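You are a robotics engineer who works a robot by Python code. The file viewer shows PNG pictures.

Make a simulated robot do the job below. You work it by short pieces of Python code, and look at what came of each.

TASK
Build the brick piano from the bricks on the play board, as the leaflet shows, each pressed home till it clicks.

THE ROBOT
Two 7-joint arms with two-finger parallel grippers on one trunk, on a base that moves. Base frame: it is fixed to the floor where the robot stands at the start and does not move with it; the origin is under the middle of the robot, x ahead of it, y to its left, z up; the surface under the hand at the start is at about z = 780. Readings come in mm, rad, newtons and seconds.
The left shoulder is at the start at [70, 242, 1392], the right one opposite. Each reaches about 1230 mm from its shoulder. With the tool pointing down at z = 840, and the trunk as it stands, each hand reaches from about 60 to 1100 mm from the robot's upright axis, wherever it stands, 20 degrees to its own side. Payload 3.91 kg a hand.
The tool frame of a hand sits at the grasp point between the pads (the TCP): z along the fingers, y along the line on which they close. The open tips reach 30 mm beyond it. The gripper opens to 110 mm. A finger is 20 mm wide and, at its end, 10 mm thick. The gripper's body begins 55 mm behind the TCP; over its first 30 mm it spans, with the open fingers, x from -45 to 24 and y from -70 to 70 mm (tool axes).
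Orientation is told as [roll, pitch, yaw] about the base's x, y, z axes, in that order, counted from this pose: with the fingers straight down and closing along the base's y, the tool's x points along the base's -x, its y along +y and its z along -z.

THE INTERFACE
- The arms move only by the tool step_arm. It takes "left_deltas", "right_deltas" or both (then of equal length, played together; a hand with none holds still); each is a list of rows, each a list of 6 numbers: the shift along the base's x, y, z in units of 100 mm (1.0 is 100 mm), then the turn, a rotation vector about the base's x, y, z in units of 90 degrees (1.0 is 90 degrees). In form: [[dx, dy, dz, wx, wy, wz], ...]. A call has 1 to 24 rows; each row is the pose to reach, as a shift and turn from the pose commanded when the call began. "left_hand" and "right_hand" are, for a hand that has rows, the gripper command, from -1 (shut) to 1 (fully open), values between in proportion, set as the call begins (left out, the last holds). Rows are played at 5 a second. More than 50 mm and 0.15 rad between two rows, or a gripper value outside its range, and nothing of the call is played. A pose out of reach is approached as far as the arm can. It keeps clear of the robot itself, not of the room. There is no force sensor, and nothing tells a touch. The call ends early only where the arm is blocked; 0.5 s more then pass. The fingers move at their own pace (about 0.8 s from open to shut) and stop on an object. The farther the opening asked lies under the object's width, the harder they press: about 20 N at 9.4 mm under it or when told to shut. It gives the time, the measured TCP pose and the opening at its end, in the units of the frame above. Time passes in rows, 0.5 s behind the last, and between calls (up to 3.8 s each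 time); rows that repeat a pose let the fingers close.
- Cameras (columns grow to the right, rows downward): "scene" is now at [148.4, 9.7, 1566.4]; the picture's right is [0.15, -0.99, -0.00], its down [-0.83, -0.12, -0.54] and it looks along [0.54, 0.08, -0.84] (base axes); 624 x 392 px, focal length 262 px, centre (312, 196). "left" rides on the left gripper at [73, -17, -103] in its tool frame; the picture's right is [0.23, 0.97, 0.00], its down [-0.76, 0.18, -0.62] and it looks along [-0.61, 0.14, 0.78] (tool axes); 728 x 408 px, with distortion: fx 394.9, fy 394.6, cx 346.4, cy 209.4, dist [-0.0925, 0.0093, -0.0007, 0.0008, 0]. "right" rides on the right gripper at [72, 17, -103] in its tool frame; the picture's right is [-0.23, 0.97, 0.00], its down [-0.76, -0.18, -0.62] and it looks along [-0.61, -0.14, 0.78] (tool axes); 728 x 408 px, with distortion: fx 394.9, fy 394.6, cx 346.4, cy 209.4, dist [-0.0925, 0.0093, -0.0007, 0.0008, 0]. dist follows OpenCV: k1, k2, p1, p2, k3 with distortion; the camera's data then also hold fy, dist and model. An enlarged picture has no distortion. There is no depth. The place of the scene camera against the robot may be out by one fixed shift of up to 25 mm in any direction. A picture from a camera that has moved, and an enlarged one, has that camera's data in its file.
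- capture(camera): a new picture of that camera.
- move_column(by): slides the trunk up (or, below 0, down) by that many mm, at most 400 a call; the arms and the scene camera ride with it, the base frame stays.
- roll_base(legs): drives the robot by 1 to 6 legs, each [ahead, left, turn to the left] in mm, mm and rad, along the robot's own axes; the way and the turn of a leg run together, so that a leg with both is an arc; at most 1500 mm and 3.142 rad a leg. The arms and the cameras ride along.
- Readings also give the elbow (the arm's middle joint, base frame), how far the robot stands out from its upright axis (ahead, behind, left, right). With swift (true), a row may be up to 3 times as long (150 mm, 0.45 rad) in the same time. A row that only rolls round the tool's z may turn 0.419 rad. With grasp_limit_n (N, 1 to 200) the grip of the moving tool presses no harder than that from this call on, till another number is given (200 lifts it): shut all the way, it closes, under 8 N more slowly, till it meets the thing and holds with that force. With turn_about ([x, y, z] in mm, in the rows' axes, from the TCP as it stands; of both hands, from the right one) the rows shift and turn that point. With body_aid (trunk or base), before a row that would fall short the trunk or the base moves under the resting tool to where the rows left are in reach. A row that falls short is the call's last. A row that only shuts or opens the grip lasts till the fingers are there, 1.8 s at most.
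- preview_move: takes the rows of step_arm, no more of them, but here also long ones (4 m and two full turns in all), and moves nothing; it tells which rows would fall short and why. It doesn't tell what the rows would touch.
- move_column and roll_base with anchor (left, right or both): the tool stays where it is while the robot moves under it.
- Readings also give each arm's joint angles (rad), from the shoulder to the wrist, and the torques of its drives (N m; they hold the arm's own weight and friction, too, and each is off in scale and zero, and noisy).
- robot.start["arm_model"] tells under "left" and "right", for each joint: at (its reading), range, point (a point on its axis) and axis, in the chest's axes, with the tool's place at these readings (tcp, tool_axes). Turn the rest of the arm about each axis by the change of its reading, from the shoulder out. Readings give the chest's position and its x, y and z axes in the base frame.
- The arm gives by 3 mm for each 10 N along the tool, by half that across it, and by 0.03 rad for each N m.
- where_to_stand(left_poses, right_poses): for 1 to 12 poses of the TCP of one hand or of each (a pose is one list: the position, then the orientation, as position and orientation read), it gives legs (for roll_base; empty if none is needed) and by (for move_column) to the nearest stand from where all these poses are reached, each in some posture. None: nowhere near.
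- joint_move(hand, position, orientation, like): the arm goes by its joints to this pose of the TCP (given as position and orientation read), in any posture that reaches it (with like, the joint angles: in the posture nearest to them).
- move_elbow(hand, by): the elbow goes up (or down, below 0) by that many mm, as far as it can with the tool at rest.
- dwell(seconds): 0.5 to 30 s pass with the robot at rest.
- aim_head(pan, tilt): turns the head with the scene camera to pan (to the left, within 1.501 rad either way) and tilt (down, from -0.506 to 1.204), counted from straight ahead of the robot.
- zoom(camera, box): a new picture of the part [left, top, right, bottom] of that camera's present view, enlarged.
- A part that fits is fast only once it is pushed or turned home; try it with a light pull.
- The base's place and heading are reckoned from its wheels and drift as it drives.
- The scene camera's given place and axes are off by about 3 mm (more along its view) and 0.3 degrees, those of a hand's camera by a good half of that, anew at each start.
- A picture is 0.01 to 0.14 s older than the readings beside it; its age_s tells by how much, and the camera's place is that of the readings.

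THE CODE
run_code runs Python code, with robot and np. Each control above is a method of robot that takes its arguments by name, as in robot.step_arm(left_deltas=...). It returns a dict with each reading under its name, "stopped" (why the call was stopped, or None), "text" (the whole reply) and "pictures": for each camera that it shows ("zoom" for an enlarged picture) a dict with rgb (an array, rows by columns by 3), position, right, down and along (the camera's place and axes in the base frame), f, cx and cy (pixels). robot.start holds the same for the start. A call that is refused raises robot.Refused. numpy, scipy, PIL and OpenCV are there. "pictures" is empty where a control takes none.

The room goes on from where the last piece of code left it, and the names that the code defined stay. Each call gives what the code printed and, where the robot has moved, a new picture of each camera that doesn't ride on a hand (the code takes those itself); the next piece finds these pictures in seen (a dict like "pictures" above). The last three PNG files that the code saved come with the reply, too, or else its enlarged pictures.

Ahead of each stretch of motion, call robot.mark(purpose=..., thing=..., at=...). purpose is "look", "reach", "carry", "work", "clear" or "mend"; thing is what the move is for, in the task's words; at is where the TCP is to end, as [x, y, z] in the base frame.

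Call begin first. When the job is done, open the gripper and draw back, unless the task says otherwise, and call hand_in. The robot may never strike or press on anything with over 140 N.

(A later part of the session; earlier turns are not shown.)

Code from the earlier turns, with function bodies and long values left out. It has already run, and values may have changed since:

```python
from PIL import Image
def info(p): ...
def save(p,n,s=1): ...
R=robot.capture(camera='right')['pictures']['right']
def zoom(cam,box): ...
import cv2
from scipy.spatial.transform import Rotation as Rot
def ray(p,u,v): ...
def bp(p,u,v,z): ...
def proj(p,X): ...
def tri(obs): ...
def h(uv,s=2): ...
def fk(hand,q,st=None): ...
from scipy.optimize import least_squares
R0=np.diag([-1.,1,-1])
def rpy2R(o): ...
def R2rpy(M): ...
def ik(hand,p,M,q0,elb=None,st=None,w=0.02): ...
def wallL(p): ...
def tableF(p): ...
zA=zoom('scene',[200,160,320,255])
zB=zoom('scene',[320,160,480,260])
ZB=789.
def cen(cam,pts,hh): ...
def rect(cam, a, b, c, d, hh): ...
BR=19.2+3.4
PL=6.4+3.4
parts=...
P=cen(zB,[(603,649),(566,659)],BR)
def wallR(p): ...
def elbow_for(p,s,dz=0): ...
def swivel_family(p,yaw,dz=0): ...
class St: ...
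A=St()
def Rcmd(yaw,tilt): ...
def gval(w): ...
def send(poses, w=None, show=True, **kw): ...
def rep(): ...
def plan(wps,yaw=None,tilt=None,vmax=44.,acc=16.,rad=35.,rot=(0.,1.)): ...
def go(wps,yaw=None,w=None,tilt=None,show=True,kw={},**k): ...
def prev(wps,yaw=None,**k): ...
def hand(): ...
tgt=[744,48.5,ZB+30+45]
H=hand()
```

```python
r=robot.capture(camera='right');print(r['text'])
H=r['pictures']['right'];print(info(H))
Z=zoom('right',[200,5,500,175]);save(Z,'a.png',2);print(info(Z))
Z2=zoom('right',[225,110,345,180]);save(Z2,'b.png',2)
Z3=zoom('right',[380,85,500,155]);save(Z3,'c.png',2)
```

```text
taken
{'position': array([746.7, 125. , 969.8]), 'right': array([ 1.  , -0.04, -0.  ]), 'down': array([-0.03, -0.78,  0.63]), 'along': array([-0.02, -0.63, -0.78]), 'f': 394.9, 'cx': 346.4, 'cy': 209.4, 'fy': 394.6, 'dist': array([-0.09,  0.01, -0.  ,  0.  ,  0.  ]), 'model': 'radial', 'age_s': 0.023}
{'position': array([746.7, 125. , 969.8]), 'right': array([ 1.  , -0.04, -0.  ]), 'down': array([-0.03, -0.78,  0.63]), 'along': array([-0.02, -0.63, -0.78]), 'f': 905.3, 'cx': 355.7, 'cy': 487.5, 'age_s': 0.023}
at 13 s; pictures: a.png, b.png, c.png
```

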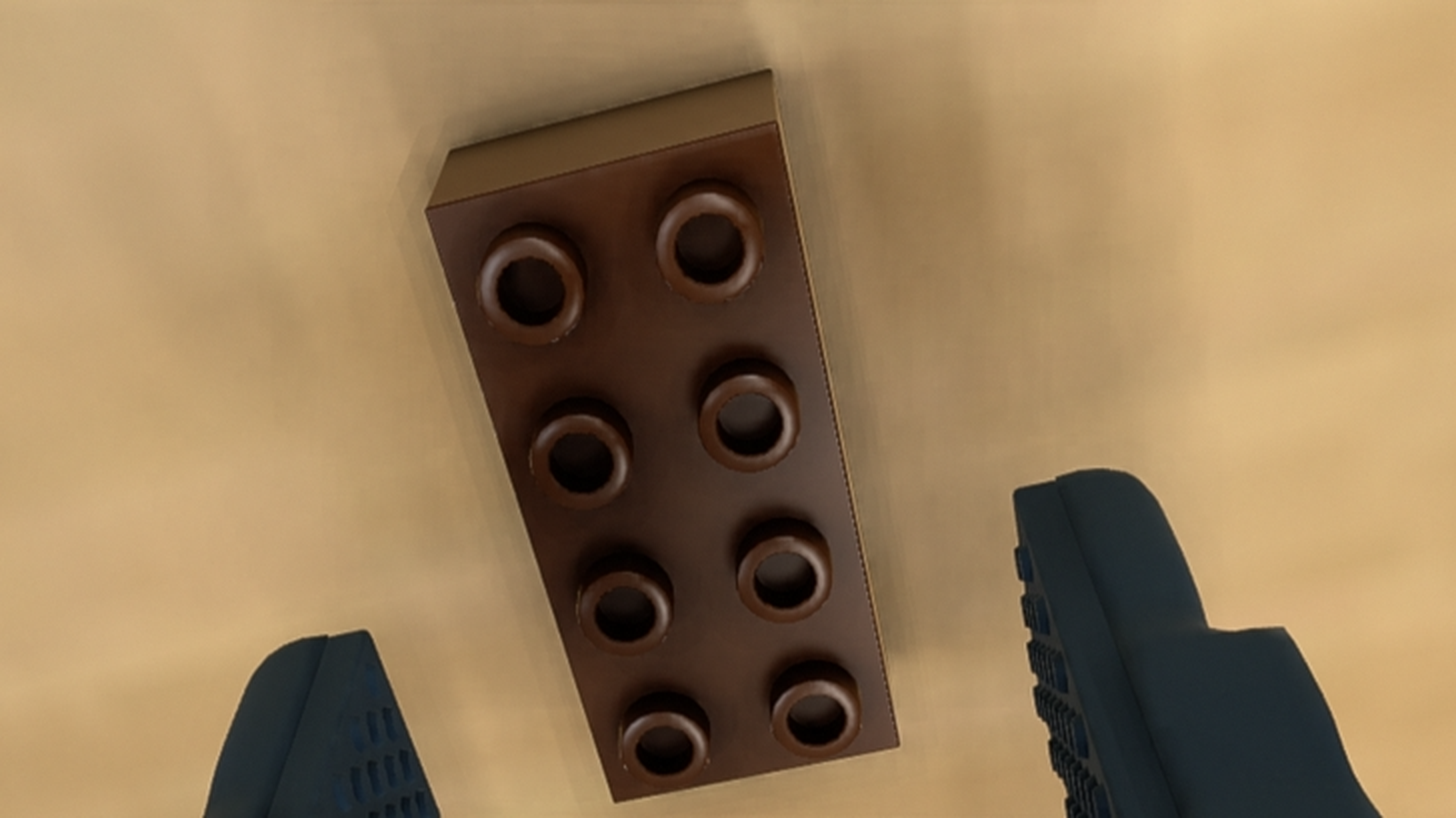

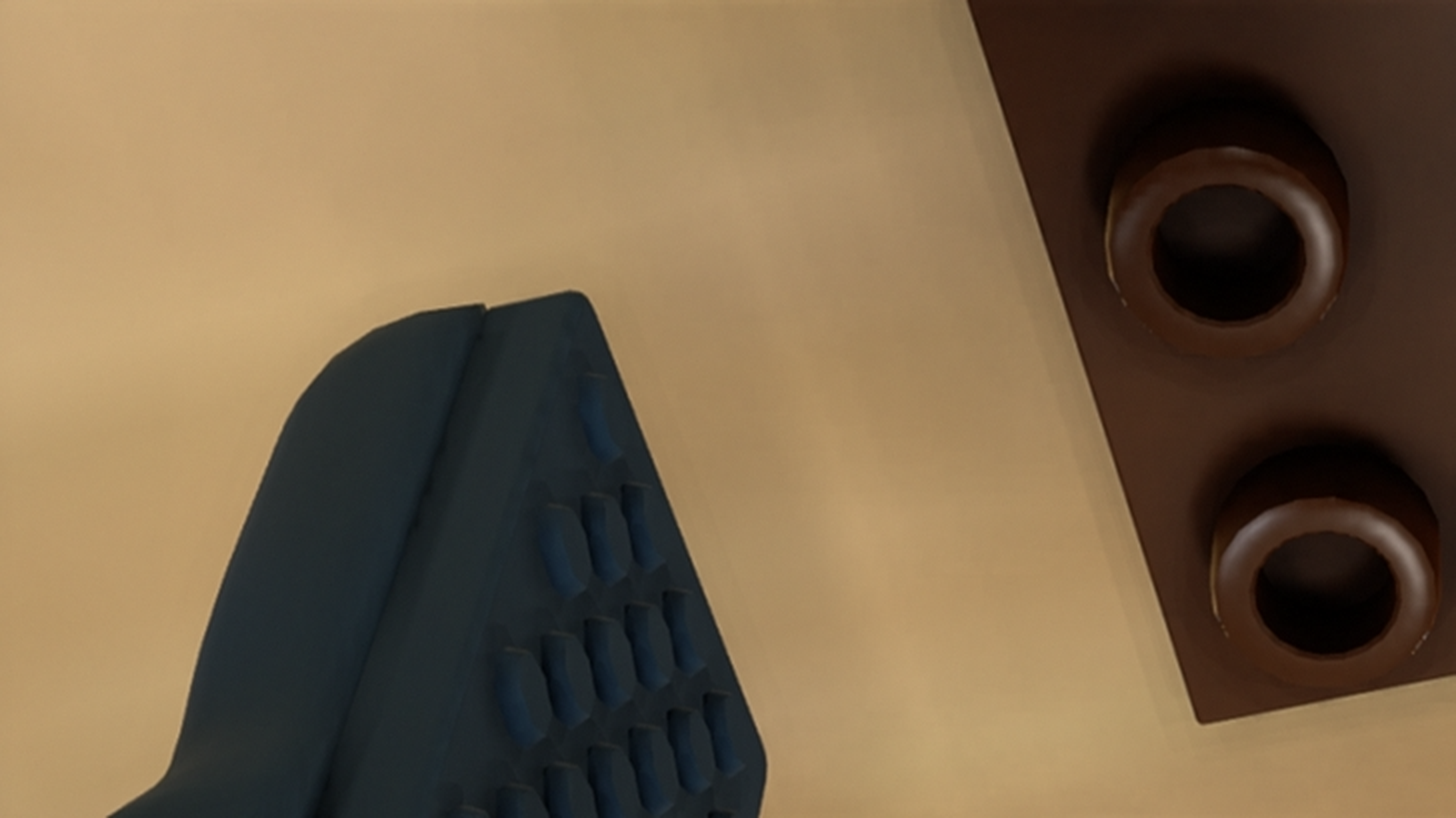

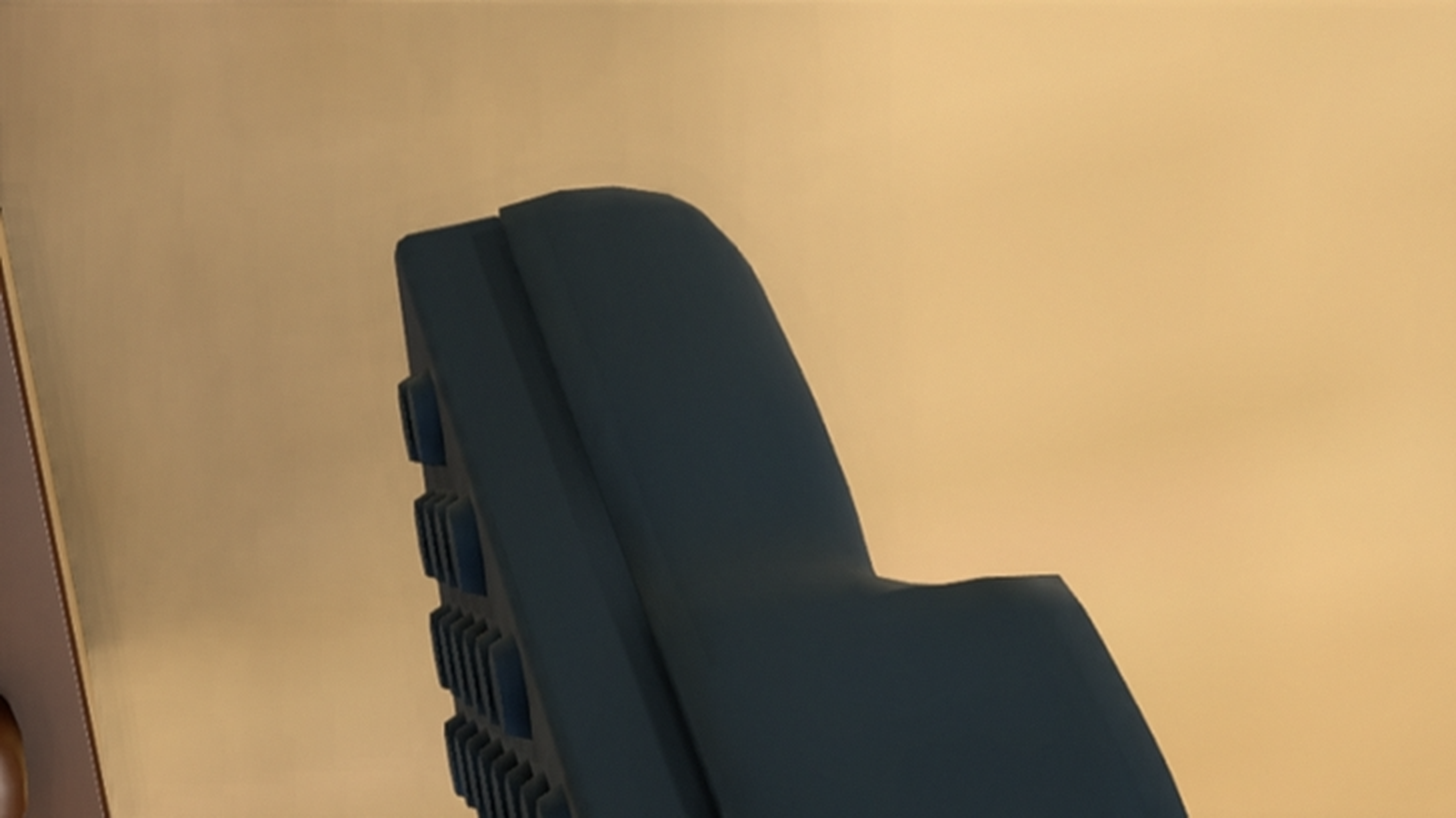

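```python
def Rz(a): return Rot.from_euler('z',a,degrees=True).as_matrix()
obs=np.array([h(p) for p in [(426,209),(778,121),(899,746),(614,802),(450,150),(772,69),(531,290),(710,247),(581,461),(749,421),(625,611),(784,577),(664,746),(816,716)]])
def model(v):
    x,y,z,a,g,Hh,hs=v
    P=[(32-g,16-g,0),(32-g,-16+g,0),(-32+g,-16+g,0),(-32+g,16-g,0),(32-g,16-g,-Hh),(32-g,-16+g,-Hh)]+[(i,j,hs) for i in(24,8,-8,-24) for j in (8,-8)]
    return np.array(P)@Rz(a).T+[x,y,z]
s=least_squares(lambda v:(proj(Z,model(v))-obs).ravel(),[744,48,808,101,.1,19.2,4]);print(s.x,np.abs(s.fun).max())
def toolR(r): return rpy2R(r['right_orientation'])
def totool(r,X): return (np.array(X)-np.array(r['right_position']))@toolR(r)
print('cam in tool',totool(A.last,H['position']),[np.array(H[k])@toolR(A.last) for k in('right','down','along')])
def raytool(p,r,u,v,ax,val):
    o,d=ray(p,u,v);o=totool(r,o);d=d@toolR(r);return o+d*(val-o[ax])/d[ax]
print(raytool(Z2,A.last,*h((583,290)),2,30),raytool(Z2,A.last,*h((768,760)),2,30),raytool(Z3,A.last,*h((396,240)),2,30))
print(raytool(R,robot.start,304/1.5,225/1.5,2,30),raytool(R,robot.start,333/1.5,287/1.5,2,30),raytool(R,robot.start,738/1.5,131/1.5,2,30),raytool(R,robot.start,739/1.5,200/1.5,2,30))
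```

```text
[741.09  50.96 804.36 101.03   0.28  18.89   3.65] 0.7555690895023304
cam in tool [  72.9    18.1  -103.67] [array([-0.23,  0.97, -0.  ]), array([-0.76, -0.18, -0.62]), array([-0.61, -0.14,  0.78])]
[ 11.03 -25.06  30.  ] [ -7.9  -24.98  30.  ] [11.04 27.92 30.  ]
[  9.75 -55.73  30.  ] [-10.93 -56.54  30.  ] [10.05 56.52 30.  ] [-8.83 56.51 30.  ]
at 13 s; pictures: none, as the robot has not moved
```

```python
import time
from scipy.ndimage import map_coordinates,gaussian_filter
np.set_printoptions(precision=4)
ax1=np.array([np.array(R[k])@toolR(robot.start) for k in('right','down','along')]);ax2=np.array([np.array(H[k])@toolR(A.last) for k in('right','down','along')])
print(ax1,ax2,sep='\n')
np.set_printoptions(precision=2)
u_,_,v_=np.linalg.svd(ax1+ax2);CAX=u_@v_      # rows: right, down, along in tool
CPOS=np.array([71.7,16.8,-104.3])
HS=3.6;GAP=0.2;RI=2.9;RO=4.75
def T(p,M): 
    X=np.eye(4);X[:3,:3]=M;X[:3,3]=p;return X
def ap(X,P): return np.asarray(P,float)@X[:3,:3].T+X[:3,3]
def toolT(): return T(A.p,Rcmd(A.yaw,A.tilt).as_matrix()@R0)
def snap(boxes=([80,0,370,163],[350,0,640,163],[80,150,370,313],[350,150,640,313]),full=True):
    X=toolT();out=[]
    ps=[zoom('right',list(b)) for b in boxes]+([hand()] if full else [])
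    for p in ps:
        q=dict(p);q['given']=T(p['position'],np.array([p['right'],p['down'],p['along']]).T)
        q['position']=ap(X,CPOS);q['right'],q['down'],q['along']=CAX@X[:3,:3].T;q['tool']=X;q['w']=A.last['right_grip_width']
        out.append(q)
    return out
class Part:
    # frame: origin at the middle of the bottom face, x along nx
    def __init__(s,nx,ny,Hh,kind='box'):
        s.nx,s.ny,s.H,s.kind=nx,ny,Hh,kind;s.X=np.eye(4)
        a,b=nx*8-GAP,ny*8-GAP;s.a,s.b=a,b
        s.studs=[] if kind=='tile' else [((i-(nx-1)/2)*16,(j-(ny-1)/2)*16) for i in range(nx) for j in range(ny) if kind!='slope' or j==1]
        P=[];D=[];K=[]
        def line(p,q,k):
            p,q=np.array(p,float),np.array(q,float);Ln=np.linalg.norm(q-p);n=max(2,int(Ln/1.5))
            for t in np.linspace(.8/Ln,1-.8/Ln,n): P.append(p+(q-p)*t);D.append((q-p)/Ln);K.append(k)
        def circ(c,r,k,n=16):
            for t in np.arange(n)*2*np.pi/n: P.append(np.array(c)+[r*np.cos(t),r*np.sin(t),0]);D.append([-np.sin(t),np.cos(t),0]);K.append(k)
        for x,y in s.studs: circ((x,y,Hh+HS),RI,1,16 if len(s.studs)>2 else 32)
        C=[(a,b),(-a,b),(-a,-b),(a,-b)]
        if kind=='round':
            circ((0,0,Hh),a,0,40);circ((0,0,0),a,2,40)
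        elif kind=='slope':
            line((a,b,Hh),(-a,b,Hh),0);line((a,0,Hh),(-a,0,Hh),0)
            for sx in(a,-a): line((sx,b,Hh),(sx,0,Hh),0);line((sx,0,Hh),(sx,-b,3.4),0);line((sx,b,0),(sx,b,Hh),3)
            for i in range(4): line((*C[i],0),(*C[(i+1)%4],0),2)
        else:
            for i in range(4):
                line((*C[i],Hh),(*C[(i+1)%4],Hh),0);line((*C[i],0),(*C[(i+1)%4],0),2);line((*C[i],0),(*C[i],Hh),3)
        s.P,s.D,s.K=np.array(P),np.array(D,float),np.array(K)
    def set(s,x,y,z,a): s.X=T([x,y,z],Rz(a));return s
    def box(s,m=0.): 
        f=0.75 if s.kind=='round' else 1
        return (s.X,np.array([-s.a*f-m,-s.b*f-m if s.kind!='slope' else 0,-m]),np.array([s.a*f+m,s.b*f+m,s.H+m]))
def pose(X): 
    e=Rot.from_matrix(X[:3,:3]).as_euler('zyx',degrees=True)
    return np.r_[X[:3,3],np.degrees(np.arctan2(X[1,0],X[0,0])),np.degrees(-X[1,2]),np.degrees(X[0,2])]
def hidden(o,P,boxes):
    hid=np.zeros(len(P),bool)
    for X,lo,hi in boxes:
        Xi=np.linalg.inv(X);a=ap(Xi,o);d=ap(Xi,P)-a;d[np.abs(d)<1e-9]=1e-9
        t1=(lo-a)/d;t2=(hi-a)/d;tn=np.minimum(t1,t2).max(1);tf=np.maximum(t1,t2).min(1)
        hid|=(tn<tf)&(tn<1)&(tf>0)
    return hid
def handboxes(p):
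    X=p['tool'];w=p['w']/2;B=[(X,np.array([-45,-90,-100.]),np.array([26,90,-54.]))]
    for sg in(1,-1):
        for x,th,z0,z1 in((11.5,12,0,31),(13,18,-60,8)):
            y=sorted([sg*(w-0.6),sg*(w+th)]);B.append((X,np.array([-x,y[0],z0]),np.array([x,y[1],z1])))
    return B
def prep(p,sg):
    k='img%g'%sg
    if k not in p: p[k]=gaussian_filter(np.sqrt(p['rgb'].astype(np.float32)+4)*16,(sg,sg,0))
    return p[k]
def fit(pics,group,occ=(),dof=4,ranges=(3,2,1.2,.7,.4,.4),kinds=(0,1,2,3),apply=True,draw=None,handocc=True):
    group=group if isinstance(group,(list,tuple)) else [group]
    pics=[p for p in pics if 'dist' not in p]
    P=np.concatenate([ap(g.X,g.P)[np.isin(g.K,kinds)] for g in group]);D=np.concatenate([(g.D@g.X[:3,:3].T)[np.isin(g.K,kinds)] for g in group]);K=np.concatenate([g.K[np.isin(g.K,kinds)] for g in group])
    c=group[0].X[:3,3].copy();M=np.eye(4)
    def mk(v):
        v=np.r_[v,np.zeros(6-len(v))] if len(v)!=3 else np.r_[v[0],v[1],0,v[2],0,0]
        Rm=Rot.from_rotvec(np.radians([v[4],v[5],v[3]])).as_matrix();return T(c+v[:3]-Rm@c,Rm)
    v=np.zeros(dof)
    for rg in ranges:
        M=mk(v);obs=[]
        bx=[(M@g.X,*g.box(-.25)[1:]) for g in group]+[g.box(.6) for g in occ]
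        for p in pics:
            Pw=ap(M,P);uv=proj(p,Pw);Hh,W=p['rgb'].shape[:2]
            ok=(uv[:,0]>6)&(uv[:,0]<W-7)&(uv[:,1]>6)&(uv[:,1]<Hh-7)
            idx=np.where(ok)[0]
            if len(idx)==0: continue
            idx=idx[~hidden(p['position'],Pw[idx],bx+(handboxes(p) if handocc and 'tool' in p else []))]
            if len(idx)==0: continue
            t=proj(p,Pw[idx]+.1*D[idx]@M[:3,:3].T)-uv[idx];t/=np.linalg.norm(t,axis=1)[:,None];n=np.c_[t[:,1],-t[:,0]]
            sc=p['f']/((Pw[idx]-p['position'])@p['along']);s0=np.median(sc)
            k=max(2.,rg*s0);off=np.arange(-np.ceil(k)-1,np.ceil(k)+1.1,.5);im=prep(p,1.5 if k>8 else .8)
            pt=uv[idx][:,None,:]+off[None,:,None]*n[:,None,:]
            pr=np.stack([map_coordinates(im[...,ch],[pt[...,1],pt[...,0]],order=1,mode='nearest') for ch in range(3)],-1)
            g=pr[:,2:]-pr[:,:-2];o2=off[1:-1];G=np.linalg.norm(g,axis=2)
            sgn=np.sign(np.sum((proj(p,Pw[idx]+.1*np.cross(D[idx]@M[:3,:3].T,[0,0,1.]))-uv[idx])*n,1))
            st=K[idx]==1;G[st]=np.maximum(0,g[st].sum(2)*sgn[st,None]/1.73)
            j=np.argmax((G*np.exp(-.5*(o2/(k*1.2))**2))[:,1:-1],1)+1;ii=np.arange(len(idx))
            a_,b_,c_=G[ii,j-1],G[ii,j],G[ii,j+1];pk=(b_>=a_)&(b_>=c_)
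            e=o2[j]+.5*np.clip(.5*(a_-c_)/np.minimum(a_-2*b_+c_,-1e-6),-1,1)
            w=np.clip((b_-2.5)/8,0,1)*pk*np.where(K[idx]==2,.5,1)
            obs.append((p,idx,uv[idx]+e[:,None]*n,n,np.sqrt(w),sc))
        def res(v,raw=False):
            Pw=ap(mk(v),P)
            return np.concatenate([np.sum((proj(p,Pw[i])-q)*n,1)/sc*(1 if raw else w) for p,i,q,n,w,sc in obs]+([] if raw else [0.01*v]))
        v=least_squares(res,v,loss='cauchy',f_scale=max(rg/4,.1)).x
    M=mk(v);r=res(v,True);w=np.concatenate([o[4] for o in obs])>.5
    q=dict(n=int(w.sum()),inl=round(float(np.mean(np.abs(r[w])<.2)),2),med=round(float(np.median(np.abs(r[w]))),3),d=np.round(v,2))
    if apply:
        for g in group: g.X=M@g.X
    q['M']=M;q['obs']=obs;q['r']=r;q['K']=np.concatenate([K[o[1]] for o in obs])
    return q
def fs(q): return 'n%d inl%.2f med%.3f d%s'%(q['n'],q['inl'],q['med'],q['d'])
def overlay(p,group,name,s=2,occ=(),col=(0,255,255)):
    im=cv2.resize(p['rgb'],None,fx=s,fy=s,interpolation=cv2.INTER_CUBIC);al=list(group)+list(occ)
    for g in group:
        Pw=ap(g.X,g.P);Pw=Pw[~hidden(p['position'],Pw,[k.box(-.25) for k in al]+(handboxes(p) if 'tool' in p else []))]
        if len(Pw)==0: continue
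        for u,v in proj(p,Pw):
            if abs(u)<5000 and abs(v)<5000: cv2.circle(im,(int(round((u+.5)*s-.5)),int(round((v+.5)*s-.5))),1,col,-1)
    Image.fromarray(im).save(name)
ZB=786.
dims=dict(base=(10,8,6.4),b24a=(4,2,19.2),b24b=(4,2,19.2),b24c=(4,2,19.2),b24d=(4,2,19.2),b23a=(3,2,19.2),b23b=(3,2,19.2),p44a=(4,4,6.4),p44b=(4,4,6.4),k22=(2,2,19.2),tan=(2,2,19.2),blue=(2,2,19.2),t12=(2,1,6.4,'tile'),t13=(3,1,6.4,'tile'),y12=(2,1,6.4,'tile'),w24a=(4,2,6.4),w24b=(4,2,6.4),red=(4,2,6.4),r1=(1,1,19.2,'round'),r2=(1,1,19.2,'round'),rw=(1,1,19.2,'round'))
PT={k:Part(*d).set(parts[k][0],parts[k][1],ZB,parts[k][2]) for k,d in dims.items()}
t0=time.time();sn=snap(([200,0,500,170],[200,120,500,290]));print(time.time()-t0)
for k in('b24b','w24a'):
    q=fit(sn,PT[k],ranges=(4,3,2,1.2,.7,.4,.4));print(k,pose(PT[k].X),fs(q),time.time()-t0)
    print('  stud radial',[np.median(q['r'][q['K']==j]).round(3) for j in (0,1,2)])
    q=fit(sn,PT[k],dof=6,apply=False,ranges=(.5,.4));print('  6dof',fs(q))
overlay(sn[0],[PT['b24b']],'a.png');overlay(sn[1],[PT['b24b'],PT['w24a']],'b.png')
```

```text
[[-0.2271  0.9738  0.0007]
 [-0.7611 -0.177  -0.624 ]
 [-0.6075 -0.1423  0.7815]]
[[-0.226   0.9741 -0.0008]
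 [-0.7624 -0.1775 -0.6225]
 [-0.6065 -0.1401  0.7828]]
2.4725143909454346
b24b [741.54  48.65 783.26 101.1   -0.     0.  ] n357 inl0.78 med0.062 d[-2.27  0.14 -2.74  0.12] 2.722310781478882
  stud radial [np.float64(0.005), np.float64(0.163), np.float64(-0.358)]
  6dof n371 inl0.85 med0.064 d[-0.32 -0.11  0.02 -0.01 -0.23  1.05]
w24a [729.75 -28.41 783.96  -6.93  -0.     0.  ] n182 inl0.81 med0.051 d[-2.41  0.73 -2.04  0.01] 2.8351218700408936
  stud radial [np.float64(0.149), np.float64(0.003), np.float64(0.072)]
  6dof n177 inl0.84 med0.058 d[-0.05 -0.08 -0.06 -0.14 -0.15  0.29]
at 13 s; pictures: a.png, b.png
```

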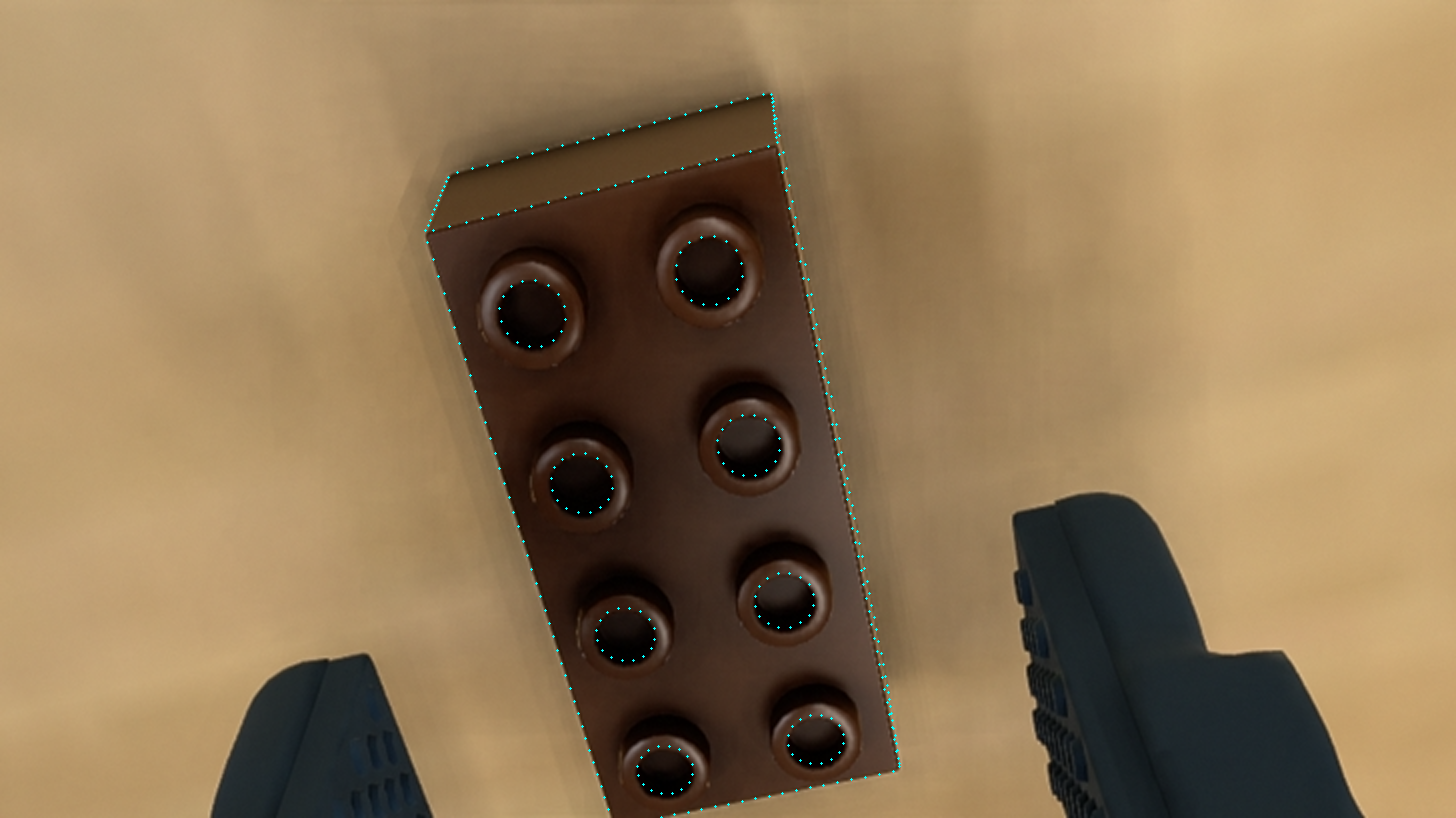

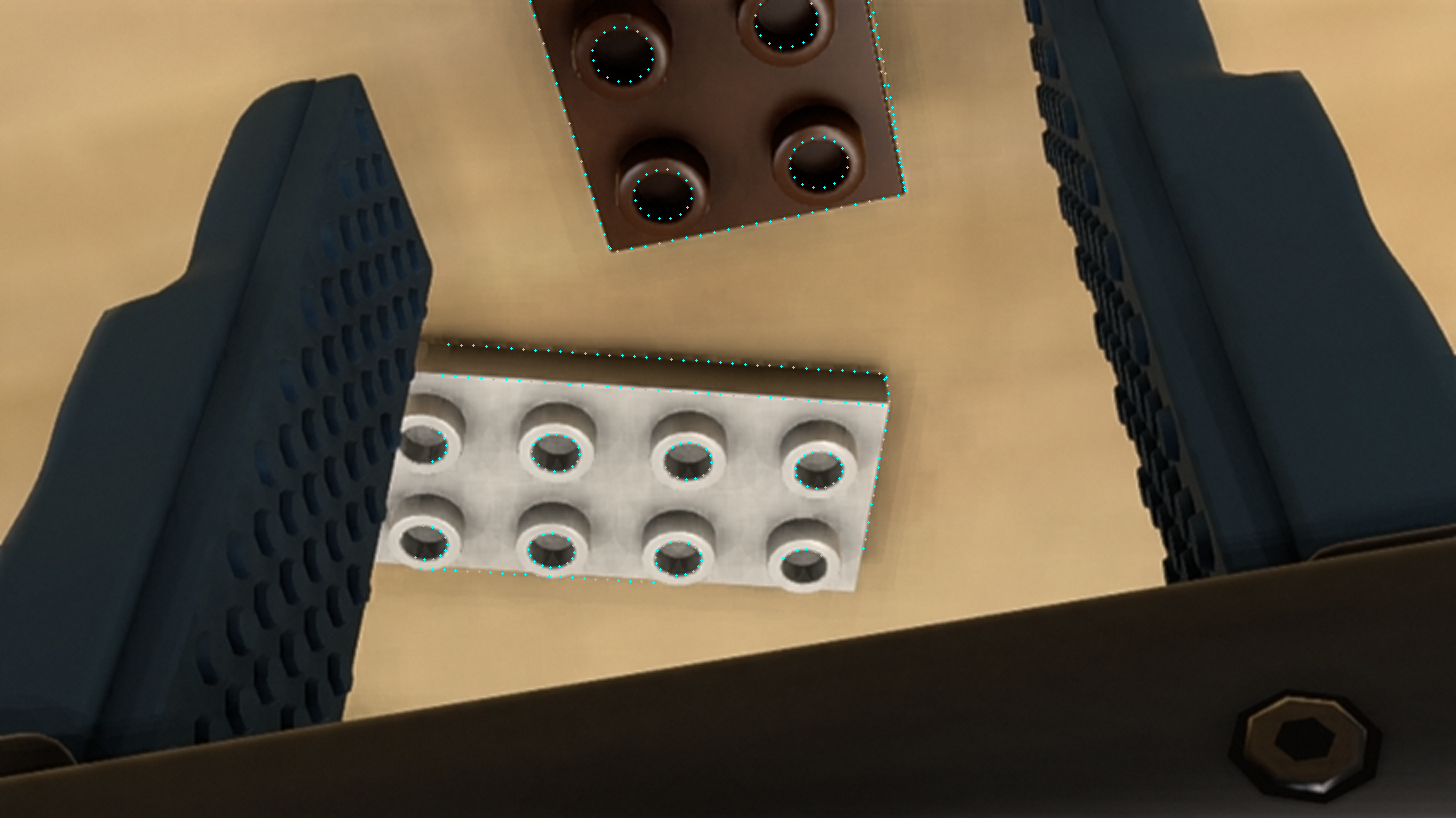

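```python
RI=3.0;ZB=783.5
old={k:g.X.copy() for k,g in PT.items()}
PT={k:Part(*d) for k,d in dims.items()}
for k in PT:
    PT[k].X=old[k]
    if k not in('b24b','w24a'): PT[k].X[:3,3]=[parts[k][0]-2.3,parts[k][1]+.4,ZB]
DATA=[]
def keep(tag,sn): DATA.append((tag,sn,A.last));return sn
keep('pre b24b',sn)
g=PT['b24b'];q=fit(sn,g,ranges=(.7,.4,.4));ps=pose(g.X);print(ps,fs(q))
go([[ps[0],ps[1],845],[ps[0],ps[1],ZB+8.5+30]],ps[3]-180,rot=(0,.6))
sn=keep('at b24b',snap(([200,0,500,170],[200,120,500,290])))
q=fit(sn,g,ranges=(2,1.2,.7,.4,.4));print(pose(g.X),fs(q));print('given cam - mine',sn[0]['given'][:3,3]-sn[0]['position'])
overlay(sn[-1],[g],'a.png',1.5)
```

```text
[741.55  48.58 783.23 101.11  -0.     0.  ] n381 inl0.78 med0.078 d[ 0.01 -0.07 -0.02  0.01]
t14.8 cmd [741.55  48.58 822.  ] -78.89 meas-cmd [-1.25  0.22  3.6 ] ori [ -0.23  -0.23 -79.01] w 51.8 elb [ 508. -386. 1109.] q [ 0.99  0.34 -1.47  1.49 -2.11  1.43 -0.6 ]
[741.49  44.11 772.6  100.07  -0.     0.  ] n30 inl0.83 med0.020 d[ -0.06  -4.47 -10.63  -1.04]
given cam - mine [-0.81  3.03  4.  ]
at 15 s; pictures: scene, a.png
```

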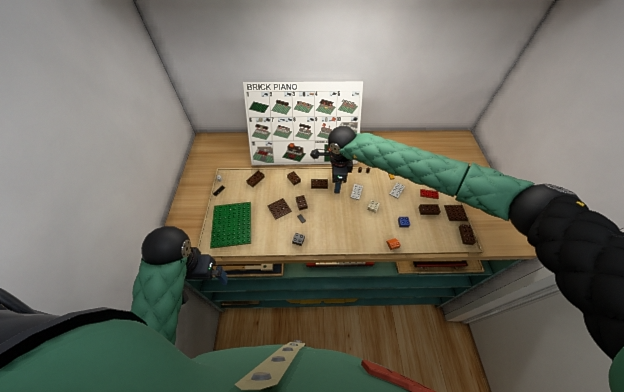

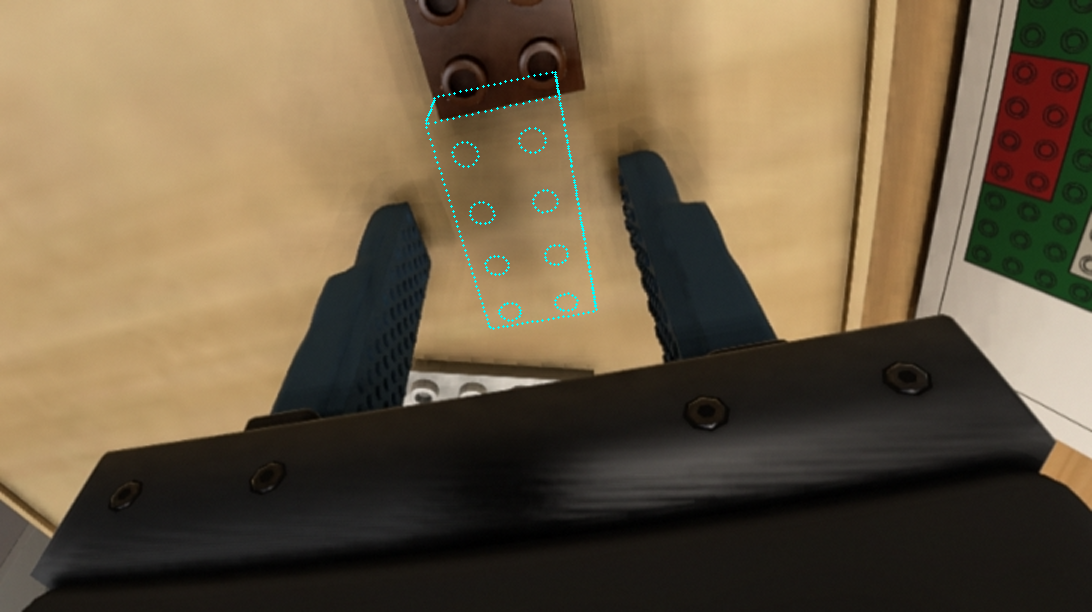

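```python
zA2=zoom('scene',[200,160,360,260]);save(zA2,'a.png',2)
zB2=zoom('scene',[320,160,480,260]);save(zB2,'b.png',2)
save(sn[0],'c.png',1.5)
```

```text
at 15 s; pictures: a.png, b.png, c.png
```

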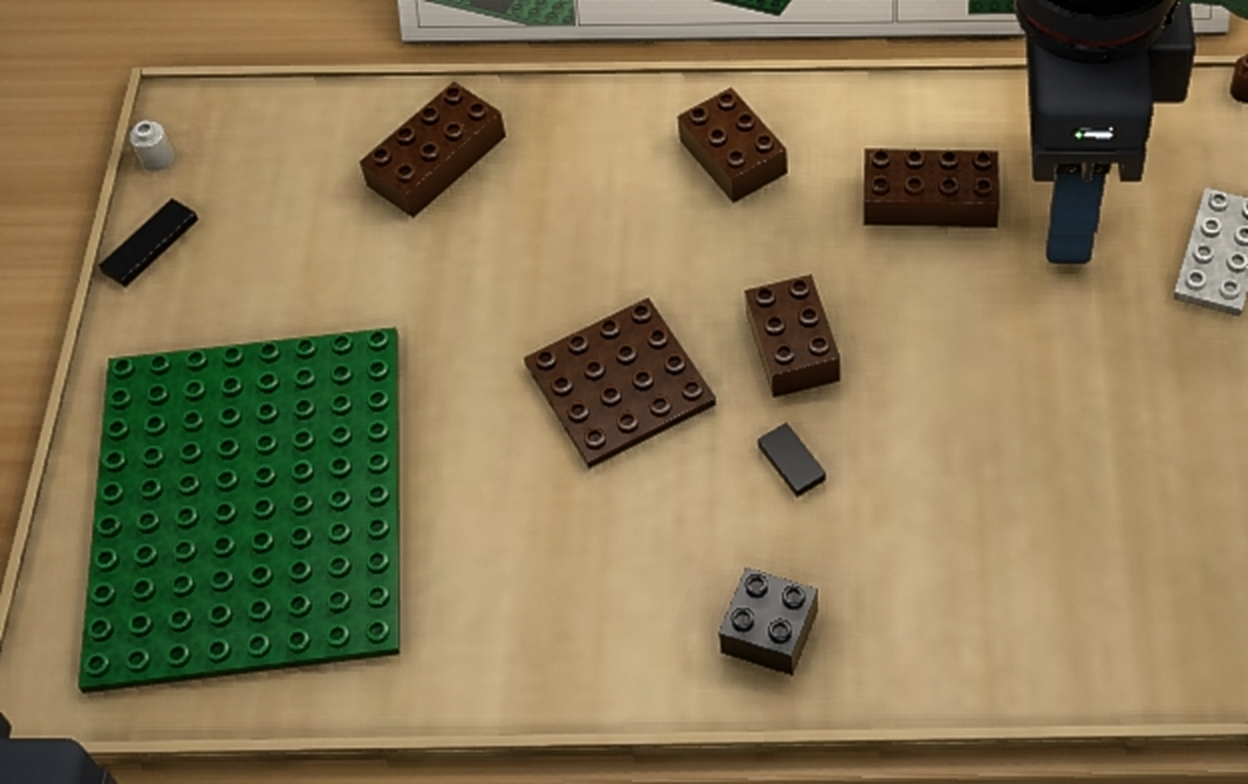

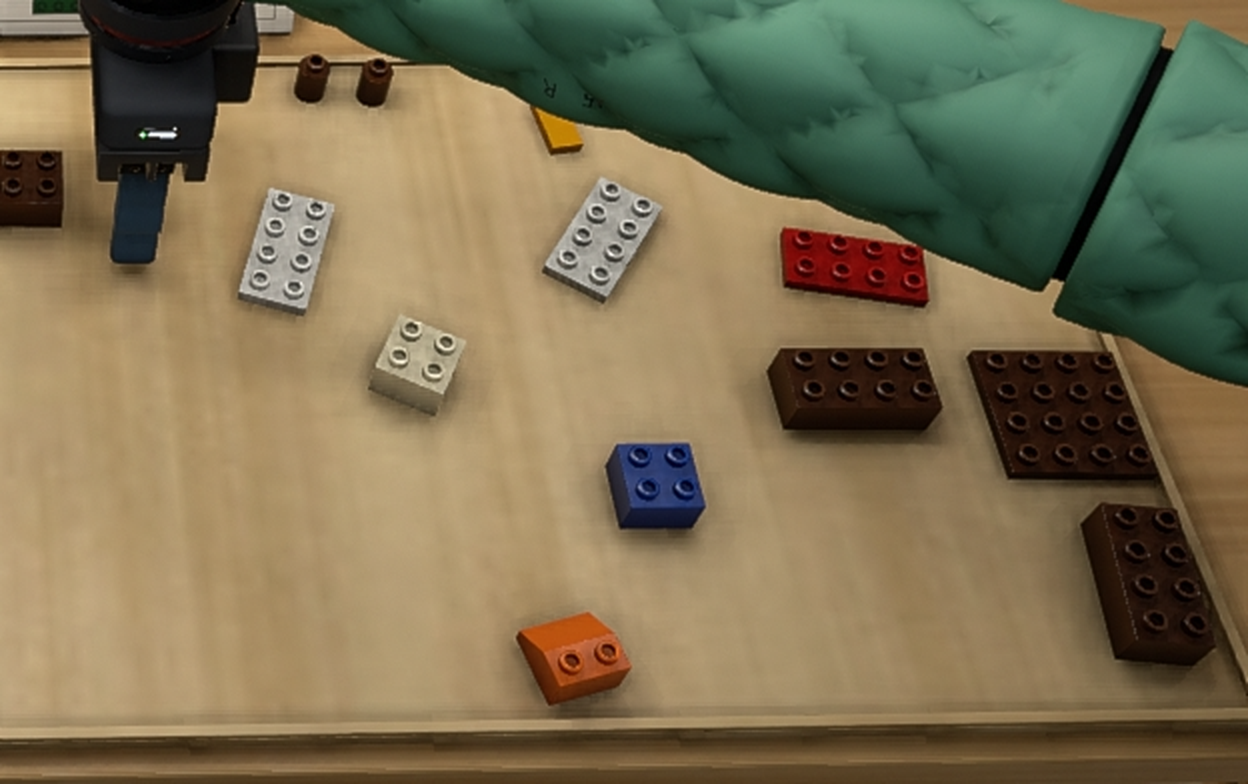

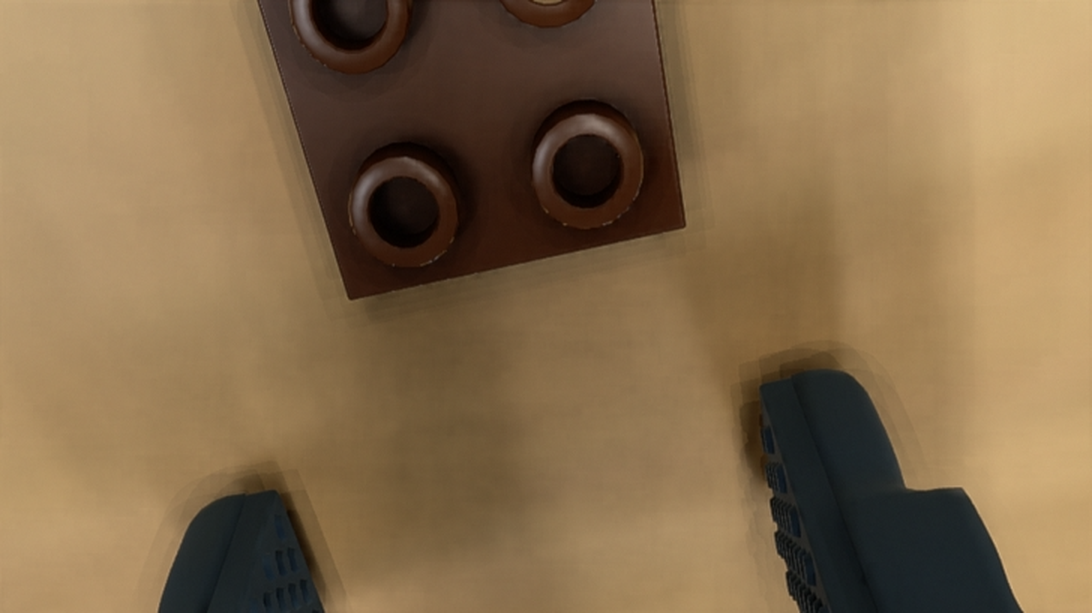

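```python
a,b=[bp(sn[0],*h(p,1.5),ZB+19.2) for p in((351,299),(686,227))];print(a,b,np.linalg.norm(a-b))
c=(a+b)/2+Rz(101.1)@[31.8,0,0];g.set(c[0],c[1],ZB,101.1)
q=fit(sn,g,ranges=(2,1.2,.7,.4,.4));ps=pose(g.X);print(ps,fs(q))
robot.mark(purpose='reach',thing='brown 2x4 brick',at=[ps[0],ps[1],822])
go([[ps[0],ps[1],822]],ps[3]-180)
sn=keep('at b24b 2',snap(([200,0,500,170],[200,120,500,290])))
q=fit(sn,g,ranges=(2,1.2,.7,.4,.4));print(pose(g.X),fs(q));print('given cam - mine',sn[0]['given'][:3,3]-sn[0]['position'])
overlay(sn[-1],[g],'a.png',1.5)
```

```text
[725.79  77.34 802.7 ] [756.44  82.78 802.7 ] 31.12901088489716
[735.33 111.   782.83 100.25  -0.     0.  ] n87 inl0.97 med0.058 d[ 0.34 -0.27 -0.67 -0.85]
t16.2 cmd [735.33 111.   822.  ] -79.75 meas-cmd [-1.23  1.7   0.7 ] ori [  0.06  -0.17 -79.98] w 51.8 elb [ 521. -336. 1103.] q [ 0.99  0.24 -1.48  1.43 -2.13  1.44 -0.55]
[734.7  110.68 785.32 100.39  -0.     0.  ] n362 inl0.73 med0.081 d[-0.63 -0.32  2.49  0.14]
given cam - mine [-0.3   2.86  0.  ]
at 16 s; pictures: scene, a.png
```

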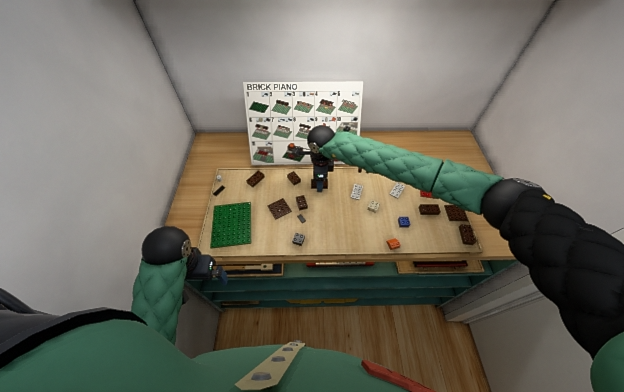

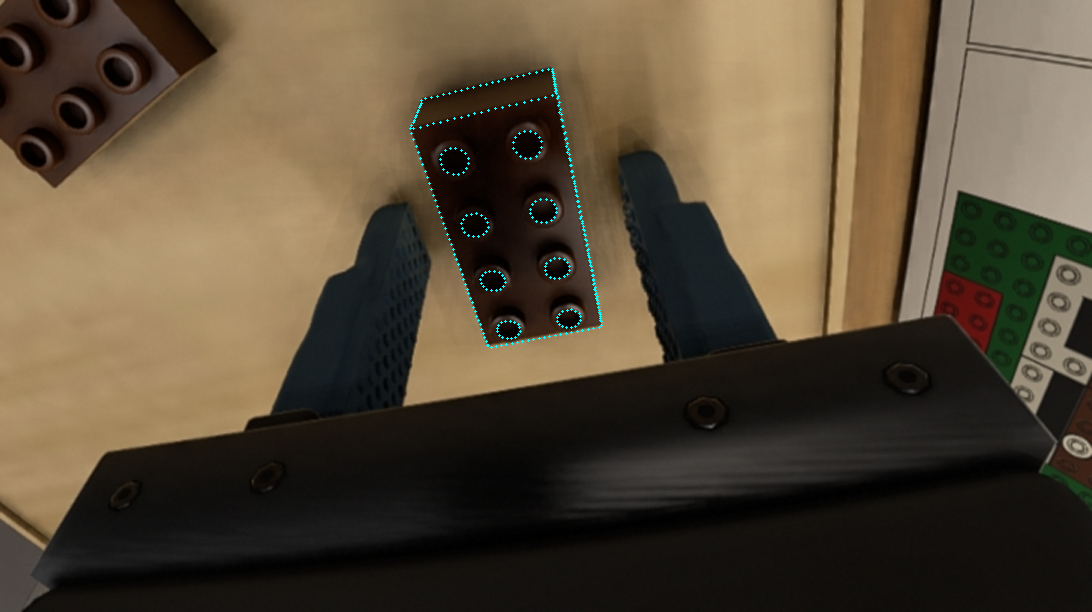

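```python
def toolT(): return T(A.last['right_position'],toolR(A.last))
def mp(): return np.array(A.last['right_position'])
def hold(n=1,w=None,show=True,**kw): return send([(A.p.copy(),A.yaw,A.tilt.copy())]*n,w,show,**kw)
ZB=786.
for k in PT: PT[k].X[2,3]=ZB
B2=([200,0,500,170],[200,120,500,290])
def rel(g,X=None):
    # part in the hand: frame with z up, x to the camera side, origin between the fingertips
    X=toolT() if X is None else X
    return np.linalg.inv(X@T([0,0,30],np.diag([1.,-1,-1])))@g.X
hold(1,w=0)
sn=keep('grip b24b',snap(B2));g.X[:3,3]+=[-1.2,1.7,0];q=fit(sn,g,ranges=(2,1.2,.7,.4,.4));print(pose(g.X),fs(q),'rel',pose(rel(g)))
G=np.linalg.inv(toolT())@g.X
base=PT['base']
def slot(c,r,z,a=0): return base.X@T([(c-4.5)*16,(3.5-r)*16,6.4+z],Rz(a))
tg=pose(slot(6.5,1.5,0));print(tg)
end=[tg[0],tg[1],tg[2]+14+36.5]
wps=[[A.p[0],A.p[1],875],[end[0],end[1],875],end]
prev(wps,tg[3]-180,rot=(.1,.9))
robot.mark(purpose='carry',thing='brown 2x4 brick',at=[tg[0],tg[1],tg[2]+36.5])
go(wps,tg[3]-180,rot=(.1,.9))
sn=keep('preplace b24b',snap())
g.X=toolT()@G
overlay(sn[-1],[g,base],'a.png',2)
```

```text
t17.3 cmd [735.33 111.   822.  ] -79.75 meas-cmd [-0.83  2.1   1.  ] ori [ -0.17  -0.06 -80.04] w 30.8 elb [ 521. -336. 1103.] q [ 0.99  0.24 -1.48  1.42 -2.12  1.44 -0.55]
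[734.37 112.85 786.84 100.26  -0.     0.  ] n244 inl0.88 med0.078 d[ 0.87  0.47  0.84 -0.13] rel [-0.19  0.07 -6.16  0.31 -0.17 -0.06]
[533.   411.94 792.4   19.31  -0.     0.  ]
15 rows every row is in reach
t20.6 cmd [533.   411.94 842.9 ] -160.69 meas-cmd [-1.8   0.16  4.1 ] ori [   0.06    0.06 -160.49] w 30.8 elb [ 452.  -85. 1044.] q [ 0.82 -0.22 -1.47  1.32 -2.35  1.62  1.14]
at 21 s; pictures: scene, a.png
```

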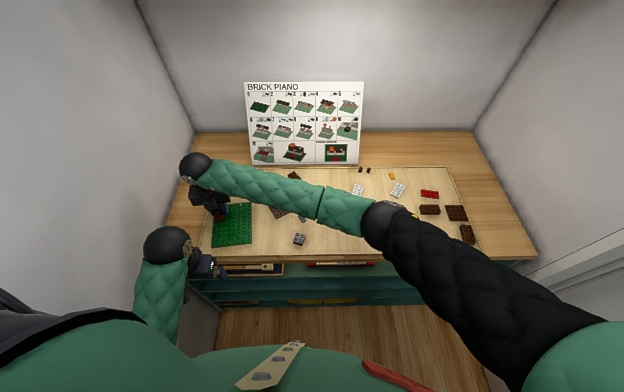

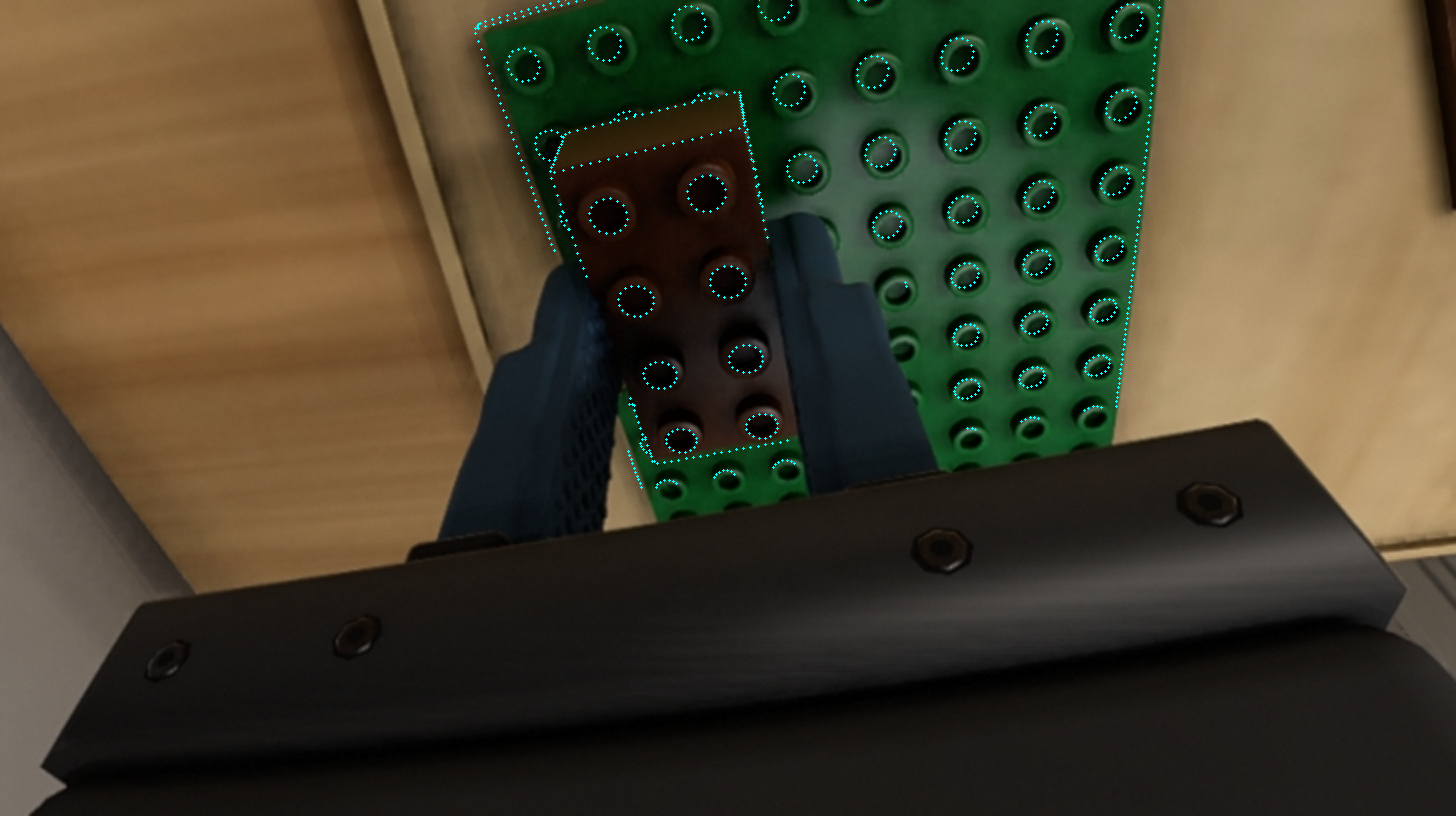

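```python
q=fit(sn,g,ranges=(1.2,.7,.4,.4));print(pose(g.X),fs(q),'rel',pose(rel(g)))
q=fit(sn,g,ranges=(.5,.4),dof=6,apply=False);print('6dof',fs(q))
q=fit(sn,base,occ=[g],ranges=(2,1.2,.7,.4,.4),kinds=(0,1));print(pose(base.X),fs(q),[np.median(q['r'][q['K']==j]).round(3) for j in (0,1)])
q=fit(sn,base,occ=[g],ranges=(.7,.5,.4),dof=6,kinds=(0,1),apply=False);print('6dof',fs(q))
q=fit(sn,base,occ=[g],ranges=(.7,.5,.4),dof=6,kinds=(1,),apply=False);print('6dof studs',fs(q))
print('err',pose(np.linalg.inv(slot(6.5,1.5,0))@g.X))
overlay(sn[0],[g,base],'a.png',2);overlay(sn[1],[g,base],'b.png',2)
```

```text
[531.25 412.18 811.16  19.58  -0.18  -0.18] n265 inl0.94 med0.049 d[ 0.2   0.1   0.32 -0.24] rel [ 0.04  0.1  -5.84  0.07 -0.17 -0.06]
6dof n281 inl0.94 med0.049 d[ 0.06  0.08 -0.04 -0.08  0.23 -0.2 ]
[512.45 369.71 786.48  19.16  -0.     0.  ] n510 inl0.93 med0.050 d[-0.92 -1.45  0.48 -0.15] [np.float64(-0.384), np.float64(-0.014)]
6dof n524 inl0.89 med0.046 d[ 0.06  0.07  0.14 -0.02  0.2  -0.07]
6dof studs n438 inl1.00 med0.033 d[ 0.11  0.12  0.26 -0.02  0.24 -0.12]
err [-0.31  1.96 18.29  0.43 -0.23 -0.12]
at 21 s; pictures: a.png, b.png
```

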